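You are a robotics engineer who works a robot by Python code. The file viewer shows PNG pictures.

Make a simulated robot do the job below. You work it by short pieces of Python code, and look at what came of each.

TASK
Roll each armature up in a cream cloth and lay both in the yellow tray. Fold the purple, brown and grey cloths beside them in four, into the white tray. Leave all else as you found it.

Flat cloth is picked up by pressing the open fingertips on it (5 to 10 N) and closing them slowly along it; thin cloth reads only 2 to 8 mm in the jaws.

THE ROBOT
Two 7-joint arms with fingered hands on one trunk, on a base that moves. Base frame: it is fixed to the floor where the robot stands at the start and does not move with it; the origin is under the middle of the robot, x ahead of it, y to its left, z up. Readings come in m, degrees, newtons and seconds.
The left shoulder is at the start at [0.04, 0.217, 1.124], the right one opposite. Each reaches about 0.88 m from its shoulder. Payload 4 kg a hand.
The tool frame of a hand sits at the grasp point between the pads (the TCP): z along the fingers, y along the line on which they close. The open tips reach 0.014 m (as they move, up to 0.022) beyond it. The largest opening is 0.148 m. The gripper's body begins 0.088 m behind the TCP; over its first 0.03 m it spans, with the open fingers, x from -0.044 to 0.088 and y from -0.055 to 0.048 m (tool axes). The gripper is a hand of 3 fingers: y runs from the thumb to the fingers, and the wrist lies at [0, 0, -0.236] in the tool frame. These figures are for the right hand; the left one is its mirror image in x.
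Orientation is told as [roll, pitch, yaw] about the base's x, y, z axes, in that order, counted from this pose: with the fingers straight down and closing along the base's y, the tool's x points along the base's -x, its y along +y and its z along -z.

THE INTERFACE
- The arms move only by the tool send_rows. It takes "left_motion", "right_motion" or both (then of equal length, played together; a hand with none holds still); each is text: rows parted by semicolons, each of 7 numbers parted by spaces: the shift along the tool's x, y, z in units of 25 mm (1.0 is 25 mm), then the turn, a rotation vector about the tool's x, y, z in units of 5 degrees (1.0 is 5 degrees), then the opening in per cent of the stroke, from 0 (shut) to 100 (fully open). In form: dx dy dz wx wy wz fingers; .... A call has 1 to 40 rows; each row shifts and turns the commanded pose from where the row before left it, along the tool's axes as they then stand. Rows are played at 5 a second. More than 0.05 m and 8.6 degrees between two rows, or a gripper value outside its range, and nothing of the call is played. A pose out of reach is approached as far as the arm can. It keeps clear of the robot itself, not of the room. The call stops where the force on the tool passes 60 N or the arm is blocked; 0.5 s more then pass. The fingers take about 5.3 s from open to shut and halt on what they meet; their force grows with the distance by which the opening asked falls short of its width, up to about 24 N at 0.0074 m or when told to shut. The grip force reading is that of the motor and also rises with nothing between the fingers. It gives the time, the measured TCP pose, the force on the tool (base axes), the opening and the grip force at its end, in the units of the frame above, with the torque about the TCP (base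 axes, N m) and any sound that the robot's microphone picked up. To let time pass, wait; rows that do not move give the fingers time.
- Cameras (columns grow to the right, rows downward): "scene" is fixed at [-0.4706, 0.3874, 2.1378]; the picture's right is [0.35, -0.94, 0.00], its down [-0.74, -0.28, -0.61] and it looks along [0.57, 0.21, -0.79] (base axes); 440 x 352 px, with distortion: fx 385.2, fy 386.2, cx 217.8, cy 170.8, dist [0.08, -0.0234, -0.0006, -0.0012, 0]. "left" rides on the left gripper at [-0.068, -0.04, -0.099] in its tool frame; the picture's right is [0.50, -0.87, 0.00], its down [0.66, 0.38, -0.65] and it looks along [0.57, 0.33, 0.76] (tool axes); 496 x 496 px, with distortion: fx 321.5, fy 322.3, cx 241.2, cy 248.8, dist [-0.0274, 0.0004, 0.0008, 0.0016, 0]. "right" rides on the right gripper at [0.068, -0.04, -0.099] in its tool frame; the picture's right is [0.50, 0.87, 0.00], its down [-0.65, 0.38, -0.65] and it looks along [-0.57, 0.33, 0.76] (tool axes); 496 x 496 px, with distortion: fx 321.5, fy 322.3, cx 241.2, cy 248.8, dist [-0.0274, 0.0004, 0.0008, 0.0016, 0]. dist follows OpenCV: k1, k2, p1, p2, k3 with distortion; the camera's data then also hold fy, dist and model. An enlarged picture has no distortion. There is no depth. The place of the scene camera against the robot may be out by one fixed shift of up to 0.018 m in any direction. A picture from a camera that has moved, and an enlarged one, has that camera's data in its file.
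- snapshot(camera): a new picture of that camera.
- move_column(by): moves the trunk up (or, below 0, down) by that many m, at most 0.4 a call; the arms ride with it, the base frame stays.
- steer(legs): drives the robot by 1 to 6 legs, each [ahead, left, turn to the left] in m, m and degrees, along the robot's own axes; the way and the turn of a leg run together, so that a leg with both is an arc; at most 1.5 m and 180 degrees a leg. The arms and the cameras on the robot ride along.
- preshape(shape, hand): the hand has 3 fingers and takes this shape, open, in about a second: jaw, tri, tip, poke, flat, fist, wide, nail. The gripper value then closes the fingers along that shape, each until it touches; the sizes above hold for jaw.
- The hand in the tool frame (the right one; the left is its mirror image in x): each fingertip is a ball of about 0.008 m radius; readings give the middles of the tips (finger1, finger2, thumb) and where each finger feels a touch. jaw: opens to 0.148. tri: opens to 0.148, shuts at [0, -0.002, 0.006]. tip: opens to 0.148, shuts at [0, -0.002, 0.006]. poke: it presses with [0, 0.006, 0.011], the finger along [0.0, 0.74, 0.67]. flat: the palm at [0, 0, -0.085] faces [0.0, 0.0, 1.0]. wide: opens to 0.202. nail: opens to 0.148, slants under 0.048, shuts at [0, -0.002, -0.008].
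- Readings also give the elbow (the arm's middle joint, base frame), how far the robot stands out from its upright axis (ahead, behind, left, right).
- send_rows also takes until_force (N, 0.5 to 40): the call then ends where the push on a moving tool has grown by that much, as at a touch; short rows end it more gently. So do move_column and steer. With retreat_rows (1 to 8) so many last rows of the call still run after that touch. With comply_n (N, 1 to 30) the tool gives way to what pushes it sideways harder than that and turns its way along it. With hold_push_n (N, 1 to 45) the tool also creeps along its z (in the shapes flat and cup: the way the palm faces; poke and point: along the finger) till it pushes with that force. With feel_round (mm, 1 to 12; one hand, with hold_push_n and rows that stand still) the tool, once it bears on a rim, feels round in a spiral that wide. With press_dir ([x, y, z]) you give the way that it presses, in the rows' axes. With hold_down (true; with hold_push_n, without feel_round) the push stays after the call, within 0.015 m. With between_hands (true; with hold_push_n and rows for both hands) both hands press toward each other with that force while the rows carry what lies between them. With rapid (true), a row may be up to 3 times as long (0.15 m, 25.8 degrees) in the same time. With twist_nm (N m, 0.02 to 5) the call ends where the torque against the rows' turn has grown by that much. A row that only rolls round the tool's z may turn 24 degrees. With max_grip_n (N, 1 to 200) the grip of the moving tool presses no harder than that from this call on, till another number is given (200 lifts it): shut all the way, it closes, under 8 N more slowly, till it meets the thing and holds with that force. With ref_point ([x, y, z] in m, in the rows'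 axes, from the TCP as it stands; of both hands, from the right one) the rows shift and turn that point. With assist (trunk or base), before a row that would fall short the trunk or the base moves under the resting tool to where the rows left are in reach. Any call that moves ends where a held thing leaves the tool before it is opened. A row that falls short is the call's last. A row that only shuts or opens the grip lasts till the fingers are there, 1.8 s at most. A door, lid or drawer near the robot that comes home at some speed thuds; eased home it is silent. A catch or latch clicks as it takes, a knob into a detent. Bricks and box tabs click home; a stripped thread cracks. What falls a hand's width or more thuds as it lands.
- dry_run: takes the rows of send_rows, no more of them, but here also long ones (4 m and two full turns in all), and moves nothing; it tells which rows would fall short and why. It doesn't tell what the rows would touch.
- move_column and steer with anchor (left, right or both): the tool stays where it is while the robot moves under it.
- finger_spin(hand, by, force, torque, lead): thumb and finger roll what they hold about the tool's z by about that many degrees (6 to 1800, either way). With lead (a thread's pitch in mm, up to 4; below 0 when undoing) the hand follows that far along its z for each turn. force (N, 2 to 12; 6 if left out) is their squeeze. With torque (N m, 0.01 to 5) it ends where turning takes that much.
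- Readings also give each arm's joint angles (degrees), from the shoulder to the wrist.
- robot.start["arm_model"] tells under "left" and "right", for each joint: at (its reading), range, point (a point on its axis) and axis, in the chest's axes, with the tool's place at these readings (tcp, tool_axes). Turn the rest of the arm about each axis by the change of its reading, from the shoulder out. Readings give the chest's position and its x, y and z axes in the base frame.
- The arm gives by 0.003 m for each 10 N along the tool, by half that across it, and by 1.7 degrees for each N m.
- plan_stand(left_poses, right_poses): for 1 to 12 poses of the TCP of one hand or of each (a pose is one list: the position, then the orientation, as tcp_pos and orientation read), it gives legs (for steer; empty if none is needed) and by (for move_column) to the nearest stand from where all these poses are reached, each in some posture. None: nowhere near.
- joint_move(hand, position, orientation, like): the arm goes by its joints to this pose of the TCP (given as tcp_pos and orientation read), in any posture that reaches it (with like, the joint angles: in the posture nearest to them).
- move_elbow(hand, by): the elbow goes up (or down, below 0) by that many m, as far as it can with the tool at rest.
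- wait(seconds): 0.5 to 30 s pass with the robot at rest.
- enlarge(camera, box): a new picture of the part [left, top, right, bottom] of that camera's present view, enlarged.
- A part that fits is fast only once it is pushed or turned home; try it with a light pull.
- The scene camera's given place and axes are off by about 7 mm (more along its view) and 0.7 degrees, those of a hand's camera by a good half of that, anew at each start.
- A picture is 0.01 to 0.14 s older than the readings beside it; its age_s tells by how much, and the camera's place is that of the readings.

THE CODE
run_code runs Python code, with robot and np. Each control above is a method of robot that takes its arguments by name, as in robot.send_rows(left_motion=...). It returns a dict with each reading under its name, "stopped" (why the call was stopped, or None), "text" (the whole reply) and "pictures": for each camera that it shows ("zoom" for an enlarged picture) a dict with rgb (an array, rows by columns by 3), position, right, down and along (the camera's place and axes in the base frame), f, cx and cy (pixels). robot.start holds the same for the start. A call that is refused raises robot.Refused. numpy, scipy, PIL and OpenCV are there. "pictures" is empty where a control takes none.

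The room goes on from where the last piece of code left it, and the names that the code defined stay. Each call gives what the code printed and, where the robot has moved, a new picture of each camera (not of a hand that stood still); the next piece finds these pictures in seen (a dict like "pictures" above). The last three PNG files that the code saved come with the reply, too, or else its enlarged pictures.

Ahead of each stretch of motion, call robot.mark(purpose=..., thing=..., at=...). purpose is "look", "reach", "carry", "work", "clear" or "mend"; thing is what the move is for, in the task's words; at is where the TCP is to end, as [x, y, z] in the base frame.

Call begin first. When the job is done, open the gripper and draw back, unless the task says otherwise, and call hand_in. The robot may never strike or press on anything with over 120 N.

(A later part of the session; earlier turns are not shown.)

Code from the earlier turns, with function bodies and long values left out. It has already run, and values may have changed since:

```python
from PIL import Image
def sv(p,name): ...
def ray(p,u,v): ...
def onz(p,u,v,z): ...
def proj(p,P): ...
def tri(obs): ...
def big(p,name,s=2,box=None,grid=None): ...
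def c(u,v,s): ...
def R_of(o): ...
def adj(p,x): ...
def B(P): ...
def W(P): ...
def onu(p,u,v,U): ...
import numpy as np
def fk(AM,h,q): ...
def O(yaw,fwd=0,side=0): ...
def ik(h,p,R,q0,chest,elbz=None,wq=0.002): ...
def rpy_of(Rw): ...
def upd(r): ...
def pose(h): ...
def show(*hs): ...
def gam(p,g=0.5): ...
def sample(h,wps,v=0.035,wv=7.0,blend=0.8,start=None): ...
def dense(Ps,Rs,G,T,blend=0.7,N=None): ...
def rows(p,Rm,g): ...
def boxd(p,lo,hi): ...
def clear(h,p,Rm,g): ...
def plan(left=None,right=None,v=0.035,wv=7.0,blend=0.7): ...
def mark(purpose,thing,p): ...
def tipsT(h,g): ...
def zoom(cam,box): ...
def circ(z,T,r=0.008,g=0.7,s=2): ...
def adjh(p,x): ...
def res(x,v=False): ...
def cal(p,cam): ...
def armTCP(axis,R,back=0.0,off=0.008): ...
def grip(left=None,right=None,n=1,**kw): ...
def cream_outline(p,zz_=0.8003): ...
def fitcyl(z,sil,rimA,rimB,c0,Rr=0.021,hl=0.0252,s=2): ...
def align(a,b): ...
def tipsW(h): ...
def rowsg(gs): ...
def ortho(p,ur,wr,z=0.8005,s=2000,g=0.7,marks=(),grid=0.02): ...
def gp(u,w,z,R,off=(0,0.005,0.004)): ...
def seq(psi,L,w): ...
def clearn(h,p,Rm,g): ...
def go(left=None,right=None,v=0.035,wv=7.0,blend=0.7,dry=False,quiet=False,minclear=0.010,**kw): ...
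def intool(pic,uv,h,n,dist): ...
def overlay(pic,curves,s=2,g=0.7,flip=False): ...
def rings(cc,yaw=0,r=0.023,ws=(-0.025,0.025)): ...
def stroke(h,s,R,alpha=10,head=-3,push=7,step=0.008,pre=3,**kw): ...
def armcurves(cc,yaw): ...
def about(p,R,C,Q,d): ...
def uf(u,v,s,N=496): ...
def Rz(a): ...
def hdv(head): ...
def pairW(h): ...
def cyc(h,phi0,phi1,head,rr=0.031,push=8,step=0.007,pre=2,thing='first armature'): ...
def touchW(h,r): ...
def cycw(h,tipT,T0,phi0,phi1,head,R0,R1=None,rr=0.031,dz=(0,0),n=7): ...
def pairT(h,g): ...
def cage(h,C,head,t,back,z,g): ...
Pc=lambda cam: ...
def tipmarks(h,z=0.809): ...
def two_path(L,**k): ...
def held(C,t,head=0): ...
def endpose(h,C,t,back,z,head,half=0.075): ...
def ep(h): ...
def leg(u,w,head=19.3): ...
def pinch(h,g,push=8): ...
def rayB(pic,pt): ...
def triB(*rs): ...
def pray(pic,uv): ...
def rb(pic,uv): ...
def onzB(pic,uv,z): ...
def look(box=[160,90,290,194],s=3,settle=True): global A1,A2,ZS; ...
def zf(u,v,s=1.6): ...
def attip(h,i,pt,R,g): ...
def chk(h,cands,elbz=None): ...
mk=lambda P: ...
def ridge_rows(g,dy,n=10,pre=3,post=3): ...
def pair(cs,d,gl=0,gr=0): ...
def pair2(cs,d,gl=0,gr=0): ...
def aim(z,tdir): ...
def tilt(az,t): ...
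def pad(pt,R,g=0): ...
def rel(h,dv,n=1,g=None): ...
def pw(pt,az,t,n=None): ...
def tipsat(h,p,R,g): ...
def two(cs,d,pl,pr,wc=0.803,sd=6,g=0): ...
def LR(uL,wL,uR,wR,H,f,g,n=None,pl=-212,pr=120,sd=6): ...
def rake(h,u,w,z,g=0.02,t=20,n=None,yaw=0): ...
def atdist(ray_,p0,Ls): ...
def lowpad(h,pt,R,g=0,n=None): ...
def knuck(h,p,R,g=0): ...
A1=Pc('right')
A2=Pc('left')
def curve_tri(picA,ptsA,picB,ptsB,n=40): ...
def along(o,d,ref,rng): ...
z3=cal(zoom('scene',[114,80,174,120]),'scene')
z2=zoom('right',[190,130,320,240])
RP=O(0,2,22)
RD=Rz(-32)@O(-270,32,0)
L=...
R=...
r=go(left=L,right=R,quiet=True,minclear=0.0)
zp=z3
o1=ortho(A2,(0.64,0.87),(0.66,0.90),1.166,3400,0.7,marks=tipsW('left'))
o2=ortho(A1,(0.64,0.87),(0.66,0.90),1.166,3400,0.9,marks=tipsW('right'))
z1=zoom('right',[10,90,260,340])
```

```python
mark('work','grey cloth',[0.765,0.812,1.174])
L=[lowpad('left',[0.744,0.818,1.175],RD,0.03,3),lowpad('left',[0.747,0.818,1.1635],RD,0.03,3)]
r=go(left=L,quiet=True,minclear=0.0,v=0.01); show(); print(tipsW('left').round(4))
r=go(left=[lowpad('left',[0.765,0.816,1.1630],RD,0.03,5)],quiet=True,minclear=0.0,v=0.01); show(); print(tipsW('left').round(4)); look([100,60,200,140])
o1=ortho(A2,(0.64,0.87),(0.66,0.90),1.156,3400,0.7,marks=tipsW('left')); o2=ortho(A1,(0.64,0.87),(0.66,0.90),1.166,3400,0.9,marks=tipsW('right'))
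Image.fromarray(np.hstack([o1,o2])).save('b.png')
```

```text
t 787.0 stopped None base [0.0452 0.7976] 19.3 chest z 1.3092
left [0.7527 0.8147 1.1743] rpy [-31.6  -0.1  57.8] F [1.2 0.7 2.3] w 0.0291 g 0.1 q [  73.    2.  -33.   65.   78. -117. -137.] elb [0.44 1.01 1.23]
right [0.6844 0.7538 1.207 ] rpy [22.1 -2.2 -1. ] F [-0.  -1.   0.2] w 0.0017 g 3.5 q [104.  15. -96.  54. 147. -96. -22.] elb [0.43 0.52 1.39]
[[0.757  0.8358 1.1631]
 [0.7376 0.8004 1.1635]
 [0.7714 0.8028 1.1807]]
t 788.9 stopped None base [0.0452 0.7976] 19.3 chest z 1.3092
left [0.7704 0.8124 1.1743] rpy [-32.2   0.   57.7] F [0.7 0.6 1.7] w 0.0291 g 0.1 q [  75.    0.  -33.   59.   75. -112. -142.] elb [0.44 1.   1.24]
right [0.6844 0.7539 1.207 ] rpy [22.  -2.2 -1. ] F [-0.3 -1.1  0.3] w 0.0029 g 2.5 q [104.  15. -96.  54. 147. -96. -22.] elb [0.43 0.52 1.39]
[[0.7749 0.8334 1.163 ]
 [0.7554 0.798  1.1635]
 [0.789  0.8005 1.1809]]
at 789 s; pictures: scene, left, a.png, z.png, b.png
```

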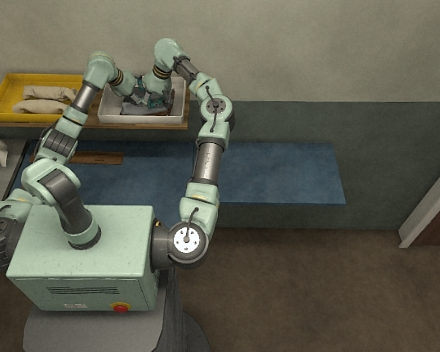

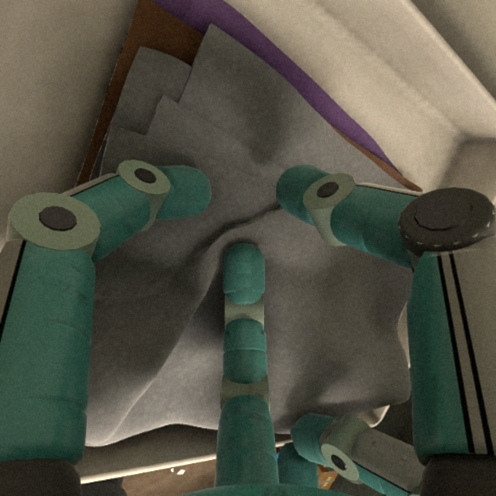

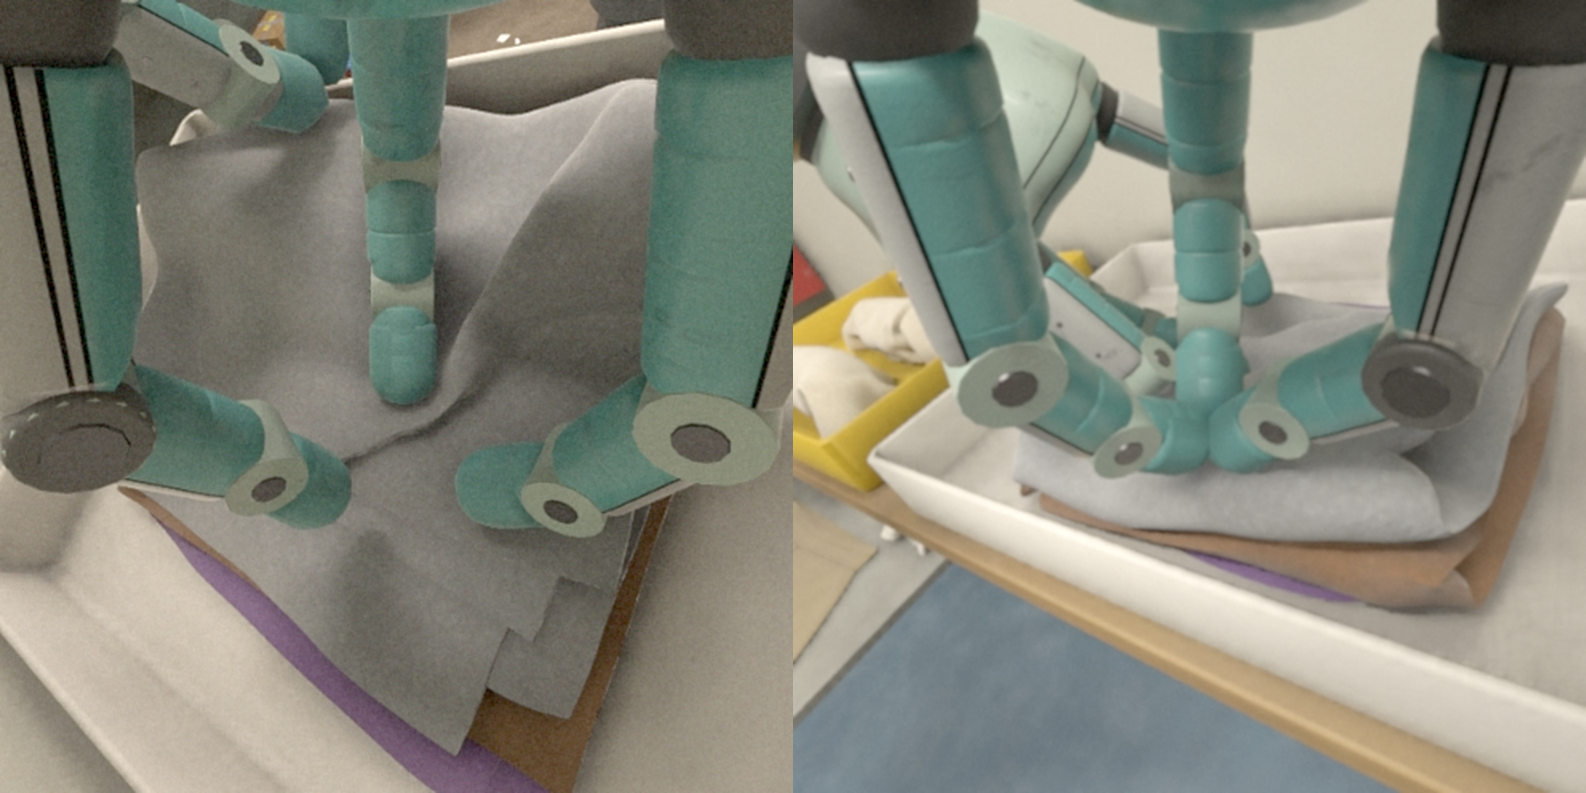

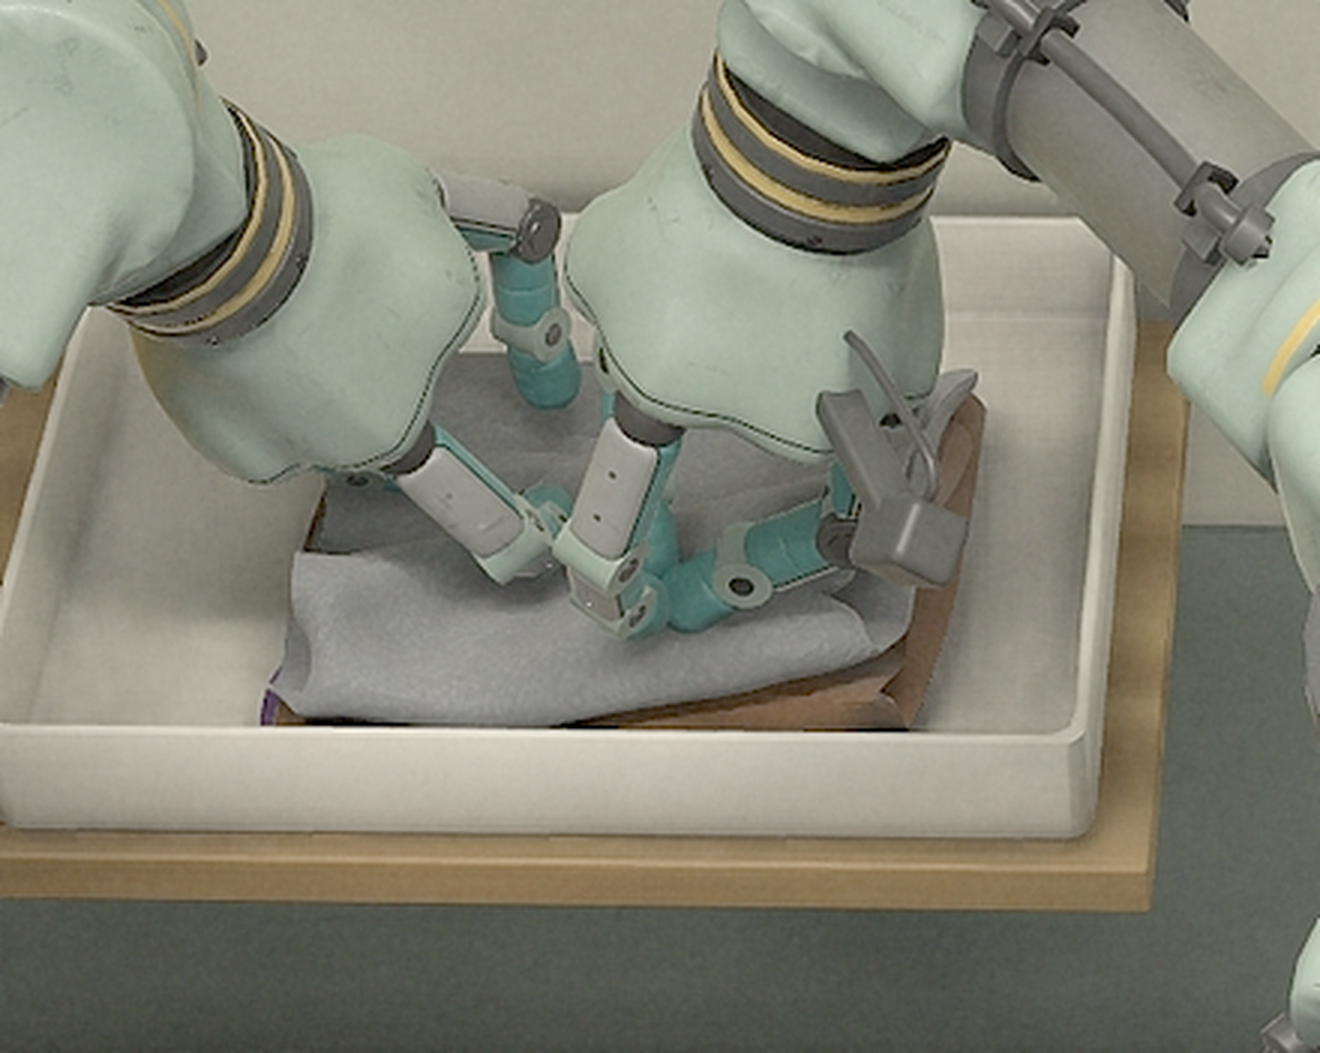

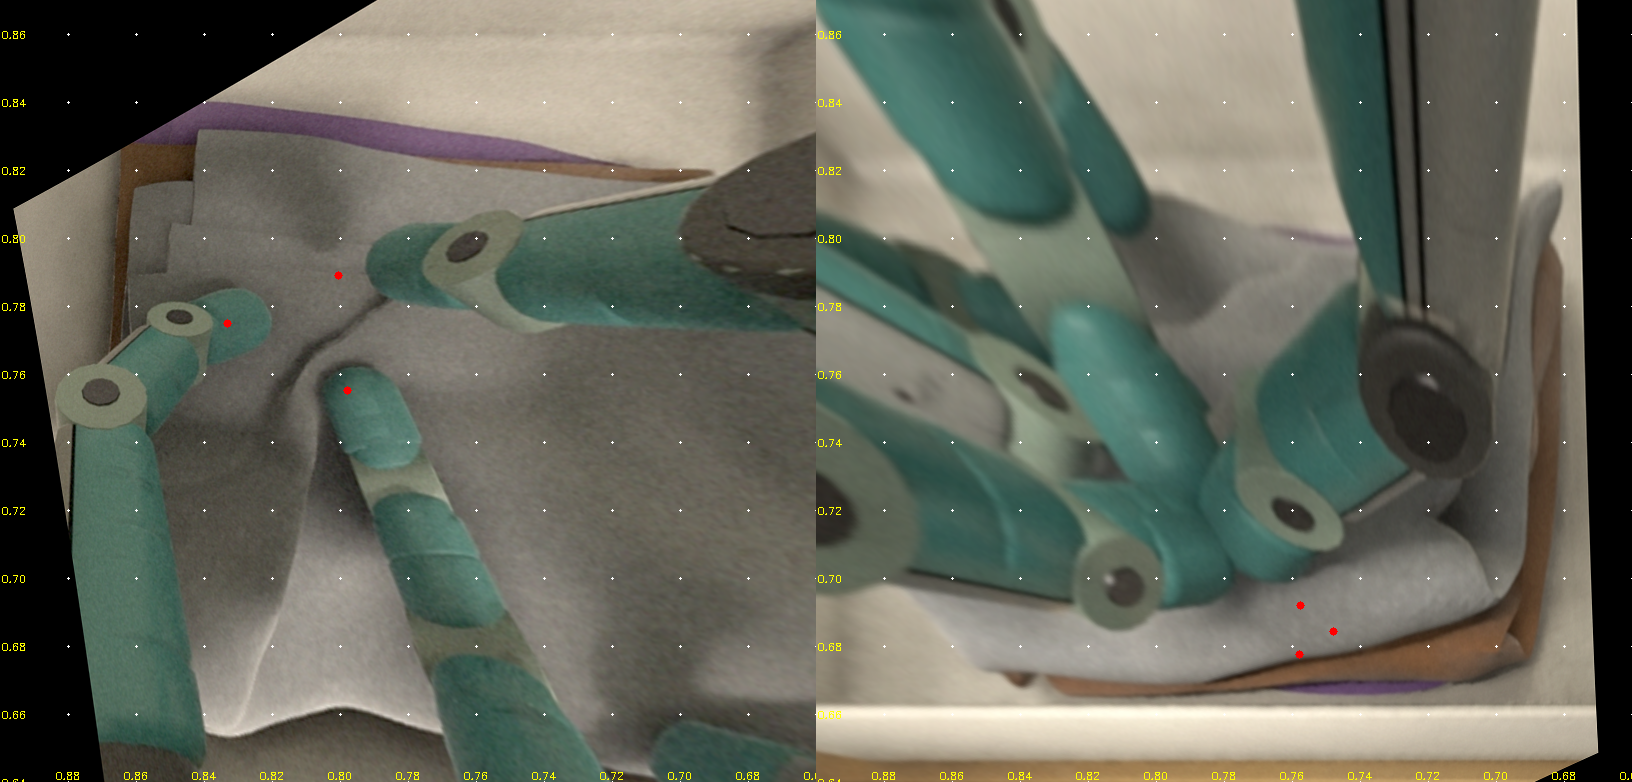

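```python
mark('work','grey cloth',[0.795,0.815,1.173])
r=go(left=[lowpad('left',[0.789,0.818,1.1618],RD,0.03,6)],quiet=True,minclear=0.0,v=0.01); print([r[k] for k in r if 'reach' in k]); show(); print(tipsW('left').round(4)); look([100,60,200,140])
o1=ortho(A2,(0.64,0.87),(0.66,0.90),1.156,3400,0.7,marks=tipsW('left')); o2=ortho(A1,(0.64,0.87),(0.66,0.90),1.166,3400,0.9,marks=tipsW('right'))
Image.fromarray(np.hstack([o1,o2])).save('b.png')
```

```text
[]
t 792.0 stopped None base [0.0452 0.7976] 19.3 chest z 1.3092
left [0.794  0.8149 1.1729] rpy [-32.2   0.   58.2] F [1.1 0.4 2.1] w 0.0291 g 0.2 q [  79.   -2.  -33.   48.   71. -104. -150.] elb [0.45 0.99 1.26]
right [0.6845 0.7537 1.207 ] rpy [22.1 -2.2 -1. ] F [-0.2 -0.9  0.4] w 0.0017 g 24.2 q [104.  15. -96.  54. 147. -96. -22.] elb [0.43 0.52 1.39]
[[0.7984 0.835  1.1617]
 [0.7792 0.8003 1.1621]
 [0.8128 0.8031 1.1795]]
at 792 s; pictures: scene, left, a.png, z.png, b.png
```

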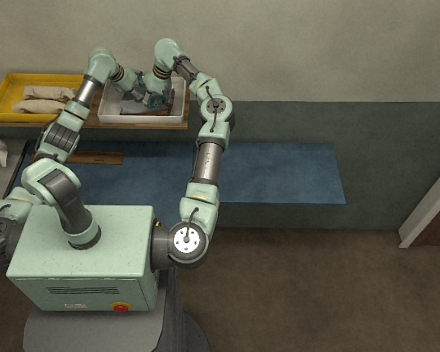

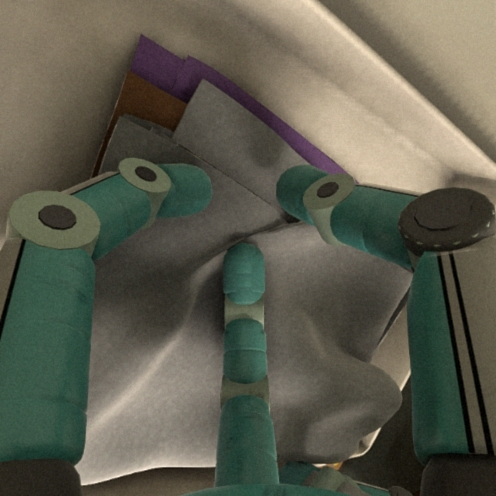

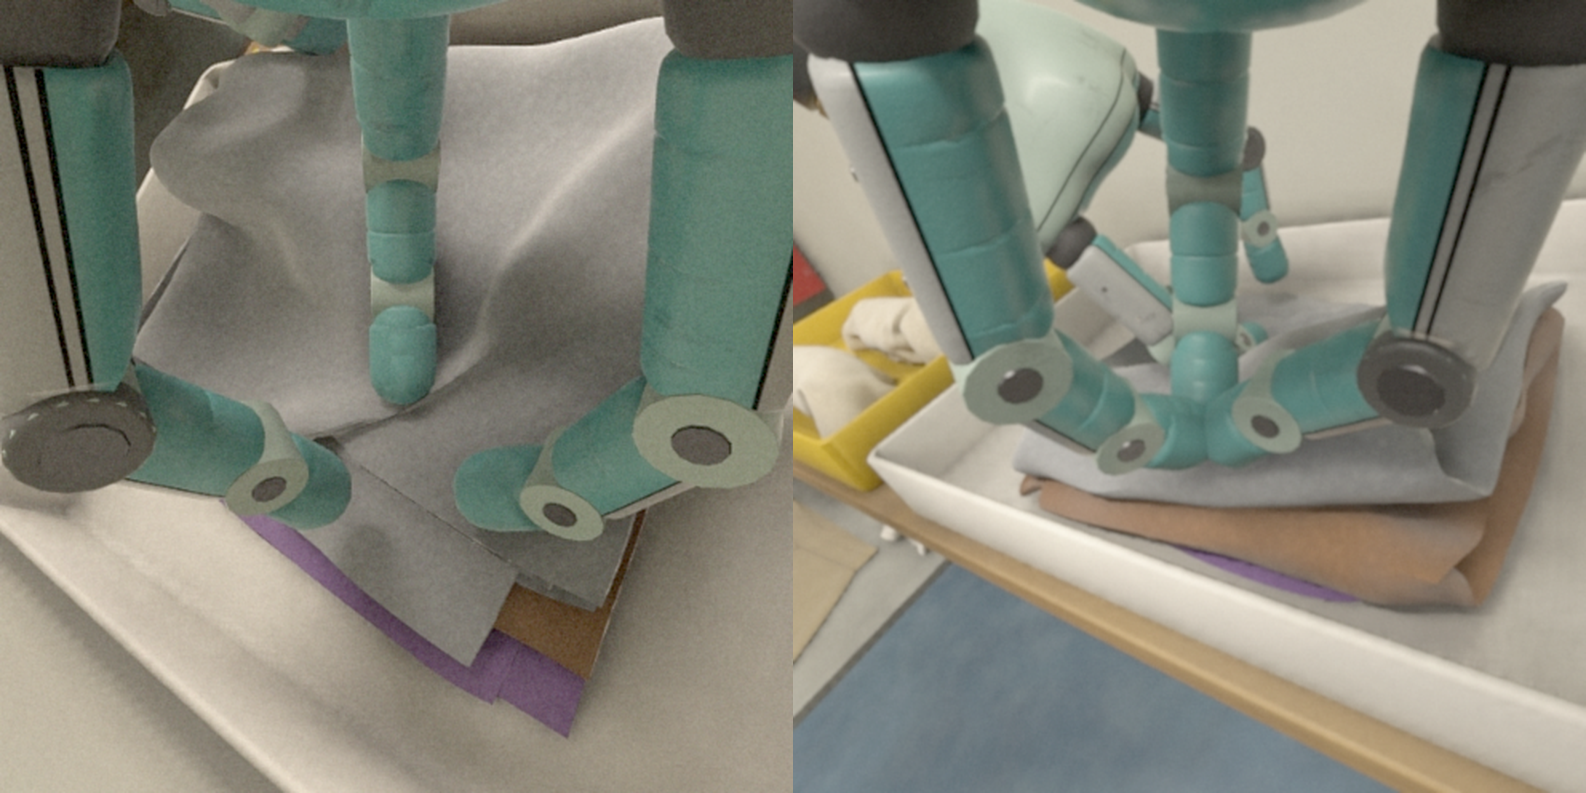

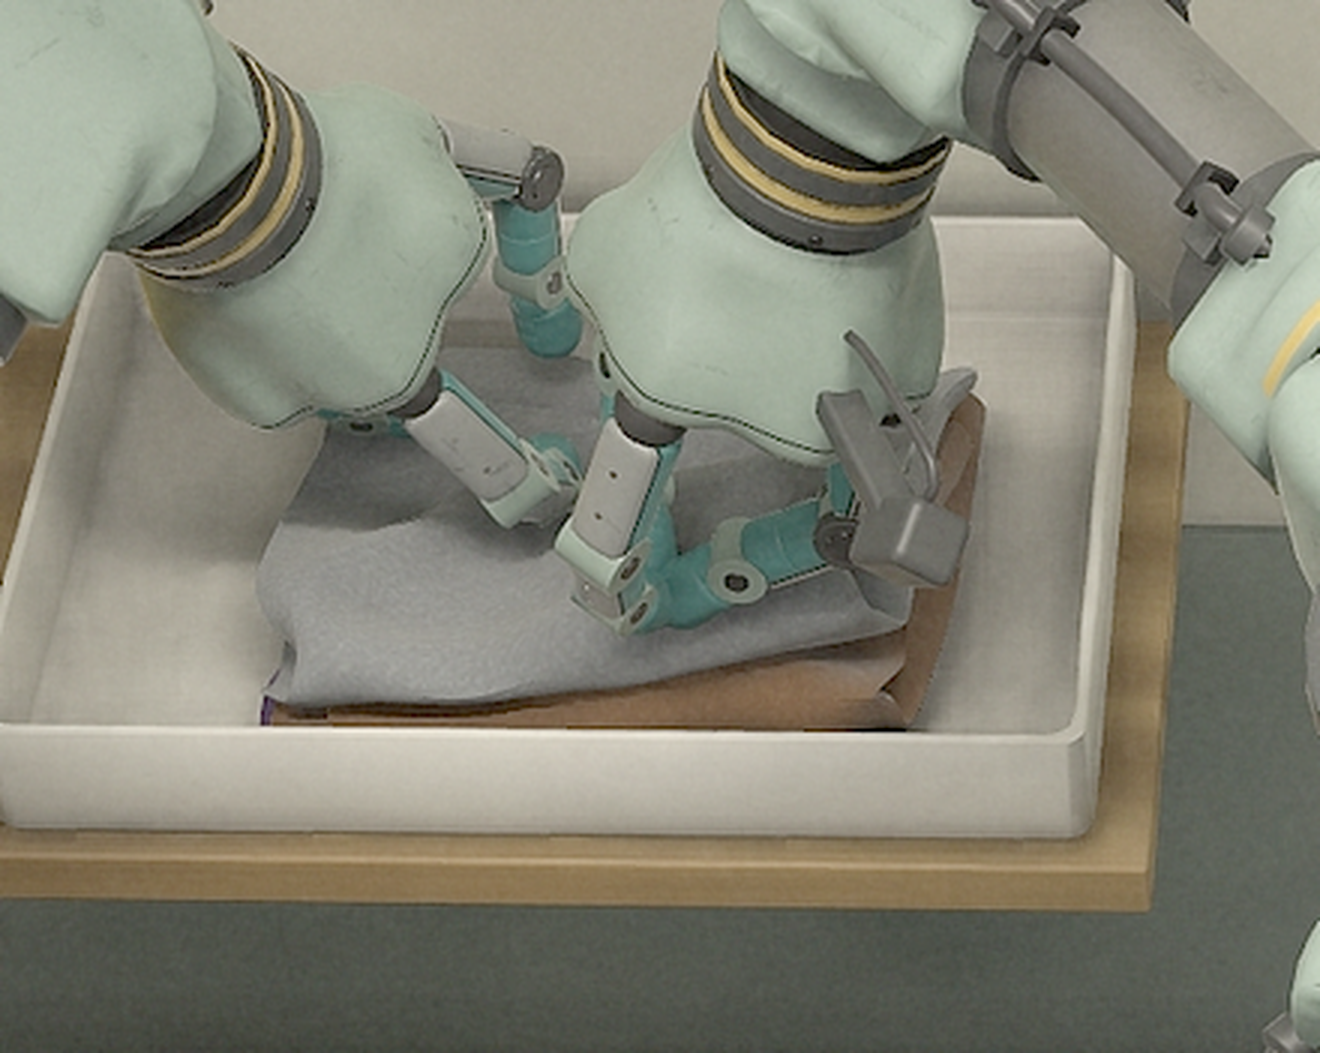

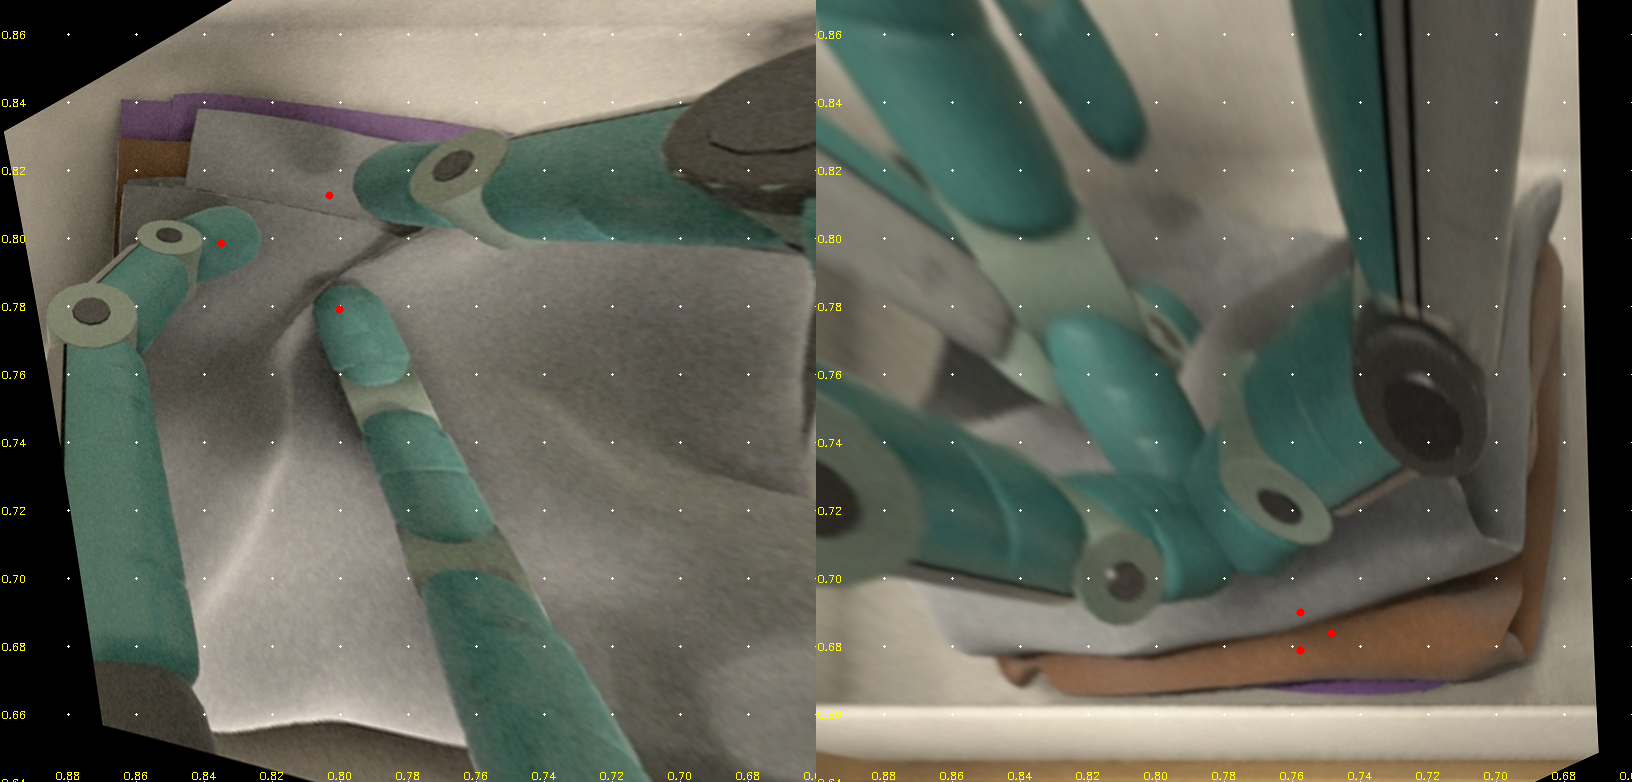

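```python
RR=Rz(40)@O(-30,22,0)
R=[lowpad('right',[0.700,0.735,1.212],Rz(60)@O(-55,22,0),0.012,2),lowpad('right',[0.730,0.722,1.206],RR,0.028,4),lowpad('right',[0.730,0.722,1.178],RR,0.028,3),lowpad('right',[0.728,0.722,1.1645],RR,0.028,4)]
D=go(right=R,dry=True)
mark('work','grey cloth',R[-1][0])
r=go(right=R,quiet=True,minclear=0.0); print([r[k] for k in r if 'reach' in k]); show(); print(tipsW('right').round(4)); look([100,60,200,140])
o1=ortho(A2,(0.64,0.87),(0.66,0.90),1.156,3400,0.7,marks=tipsW('left')); o2=ortho(A1,(0.64,0.87),(0.66,0.90),1.160,3400,0.9,marks=tipsW('right'))
Image.fromarray(np.hstack([o1,o2])).save('b.png')
```

```text
right 16 rows shelf 0.038 body-table 0.422 tips-table 0.357
every row is in reach
right fingertips at the last pose, as now bent (base frame): [[0.448, 0.93, 1.168], [0.456, 0.934, 1.172], [0.456, 0.924, 1.169]]
[]
t 795.9 stopped None base [0.0452 0.7976] 19.3 chest z 1.3092
left [0.7941 0.815  1.1731] rpy [-32.2   0.   58.2] F [ 1.5 -0.1  2.1] w 0.0293 g 0.0 q [  79.   -2.  -33.   48.   71. -104. -150.] elb [0.45 0.99 1.26]
right [0.7339 0.7271 1.1743] rpy [ 11.8 -18.7   7.9] F [ 0.1 -0.4  2.5] w 0.0274 g 0.1 q [101.  17. -96.  60. 124. -84. -33.] elb [0.44 0.5  1.38]
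[[0.7166 0.7375 1.1652]
 [0.7517 0.7424 1.177 ]
 [0.7404 0.7066 1.1645]]
at 796 s; pictures: scene, right, a.png, z.png, b.png
```

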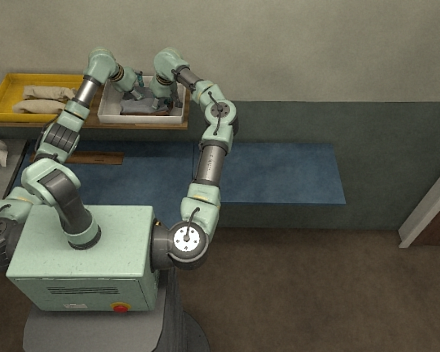

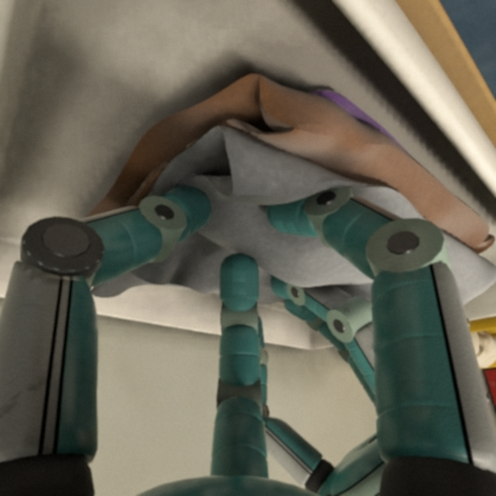

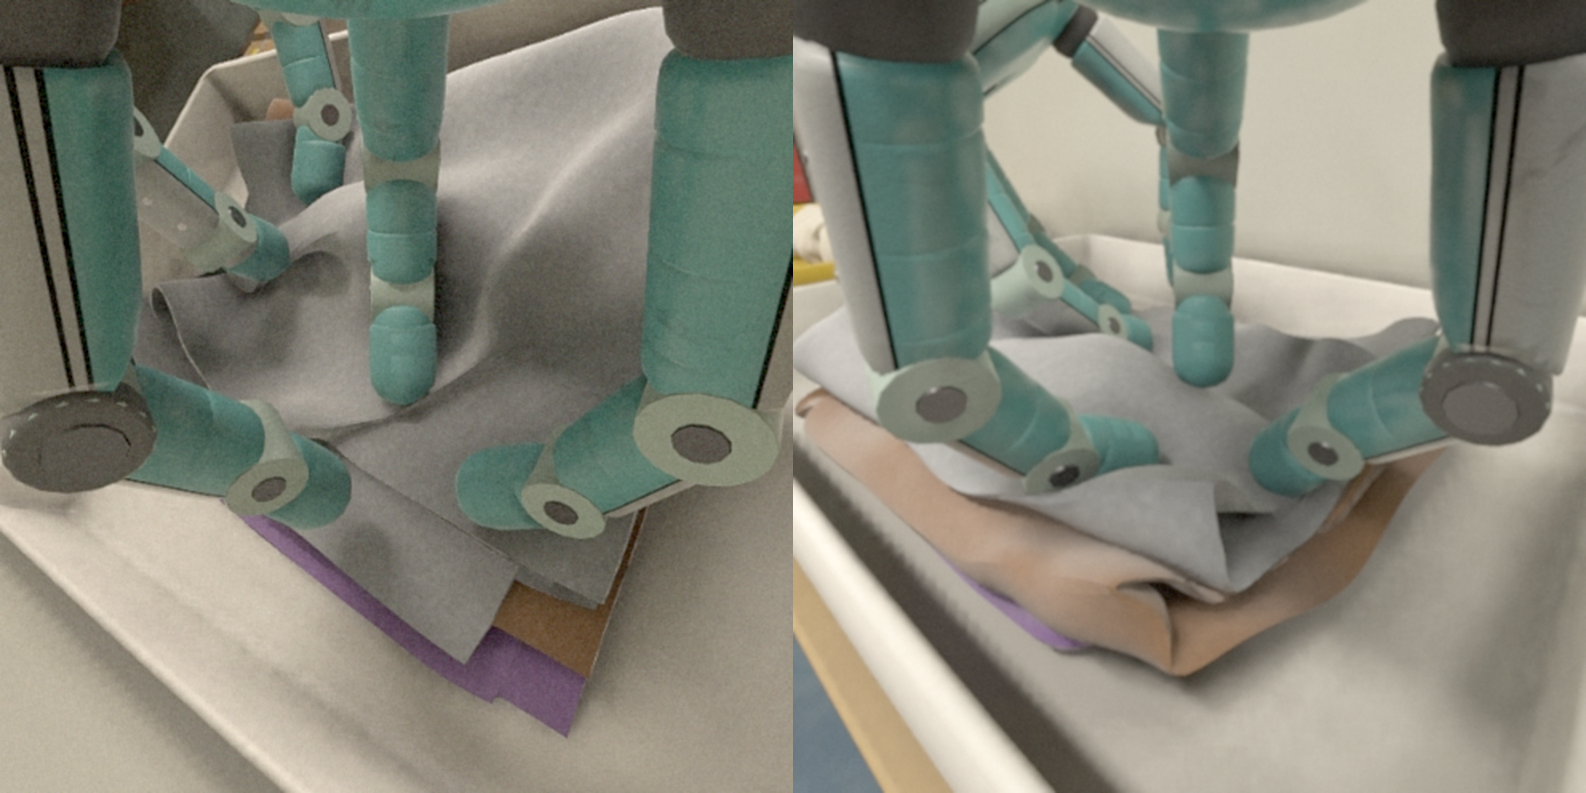

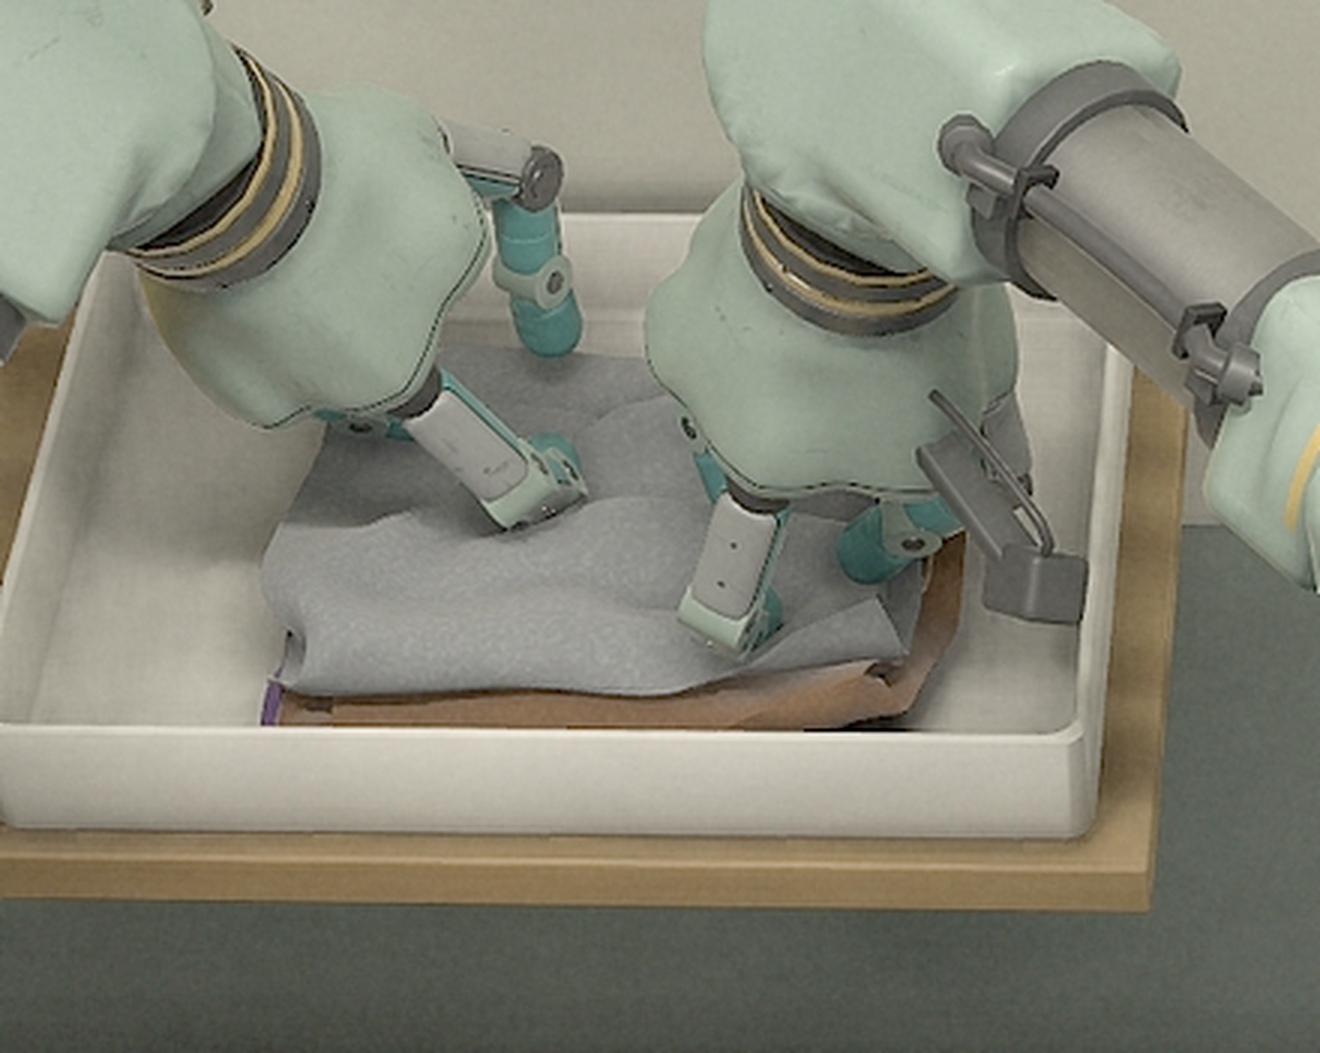

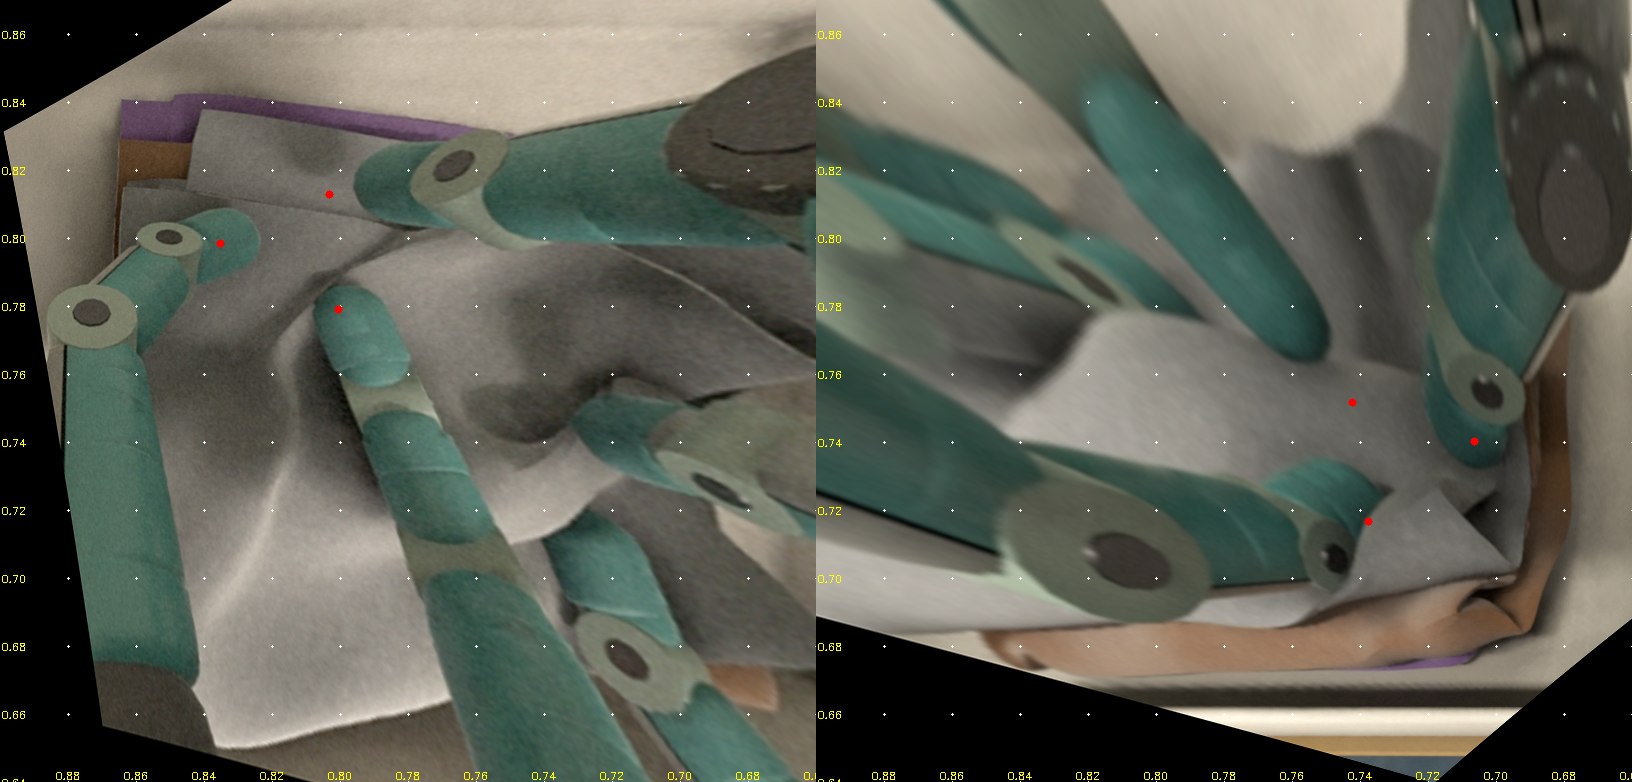

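```python
RD2=Rz(-25)@O(-270,20,0)
L=[lowpad('left',[0.788,0.820,1.185],RD,0.03,2),lowpad('left',[0.765,0.826,1.208],Rz(-28)@O(-270,25,0),0.032,3),lowpad('left',[0.730,0.828,1.200],RD2,0.034,3),lowpad('left',[0.722,0.828,1.180],RD2,0.034,3),lowpad('left',[0.716,0.828,1.1635],RD2,0.034,4)]
D=go(left=L,dry=True)
mark('work','grey cloth',L[-1][0])
r=go(left=L,quiet=True,minclear=0.0); print([r[k] for k in r if 'reach' in k]); show(); print(tipsW('left').round(4)); look([100,60,200,140])
o1=ortho(A2,(0.64,0.87),(0.66,0.90),1.156,3400,0.7,marks=tipsW('left')); o2=ortho(A1,(0.64,0.87),(0.66,0.90),1.160,3400,0.9,marks=tipsW('right'))
Image.fromarray(np.hstack([o1,o2])).save('b.png')
```

```text
left 18 rows shelf 0.032 body-table 0.416 tips-table 0.354
every row is in reach
left fingertips at the last pose, as now bent (base frame): [[0.406, 1.038, 1.164], [0.402, 0.998, 1.164], [0.436, 1.015, 1.176]]
[]
t 800.5 stopped None base [0.0452 0.7976] 19.3 chest z 1.3092
left [0.7249 0.8235 1.1733] rpy [-19.8  -0.1  65.2] F [1.7 0.3 2.2] w 0.0325 g 0.0 q [  76.   -3.  -31.   60.   86. -138. -118.] elb [0.44 0.98 1.25]
right [0.7338 0.7269 1.1741] rpy [ 11.8 -18.7   7.9] F [-0.3 -0.8  2. ] w 0.0283 g 0.1 q [101.  17. -96.  59. 124. -84. -33.] elb [0.44 0.5  1.38]
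[[0.725  0.8475 1.1638]
 [0.7078 0.8073 1.1638]
 [0.748  0.8131 1.1766]]
at 801 s; pictures: scene, left, a.png, z.png, b.png
```

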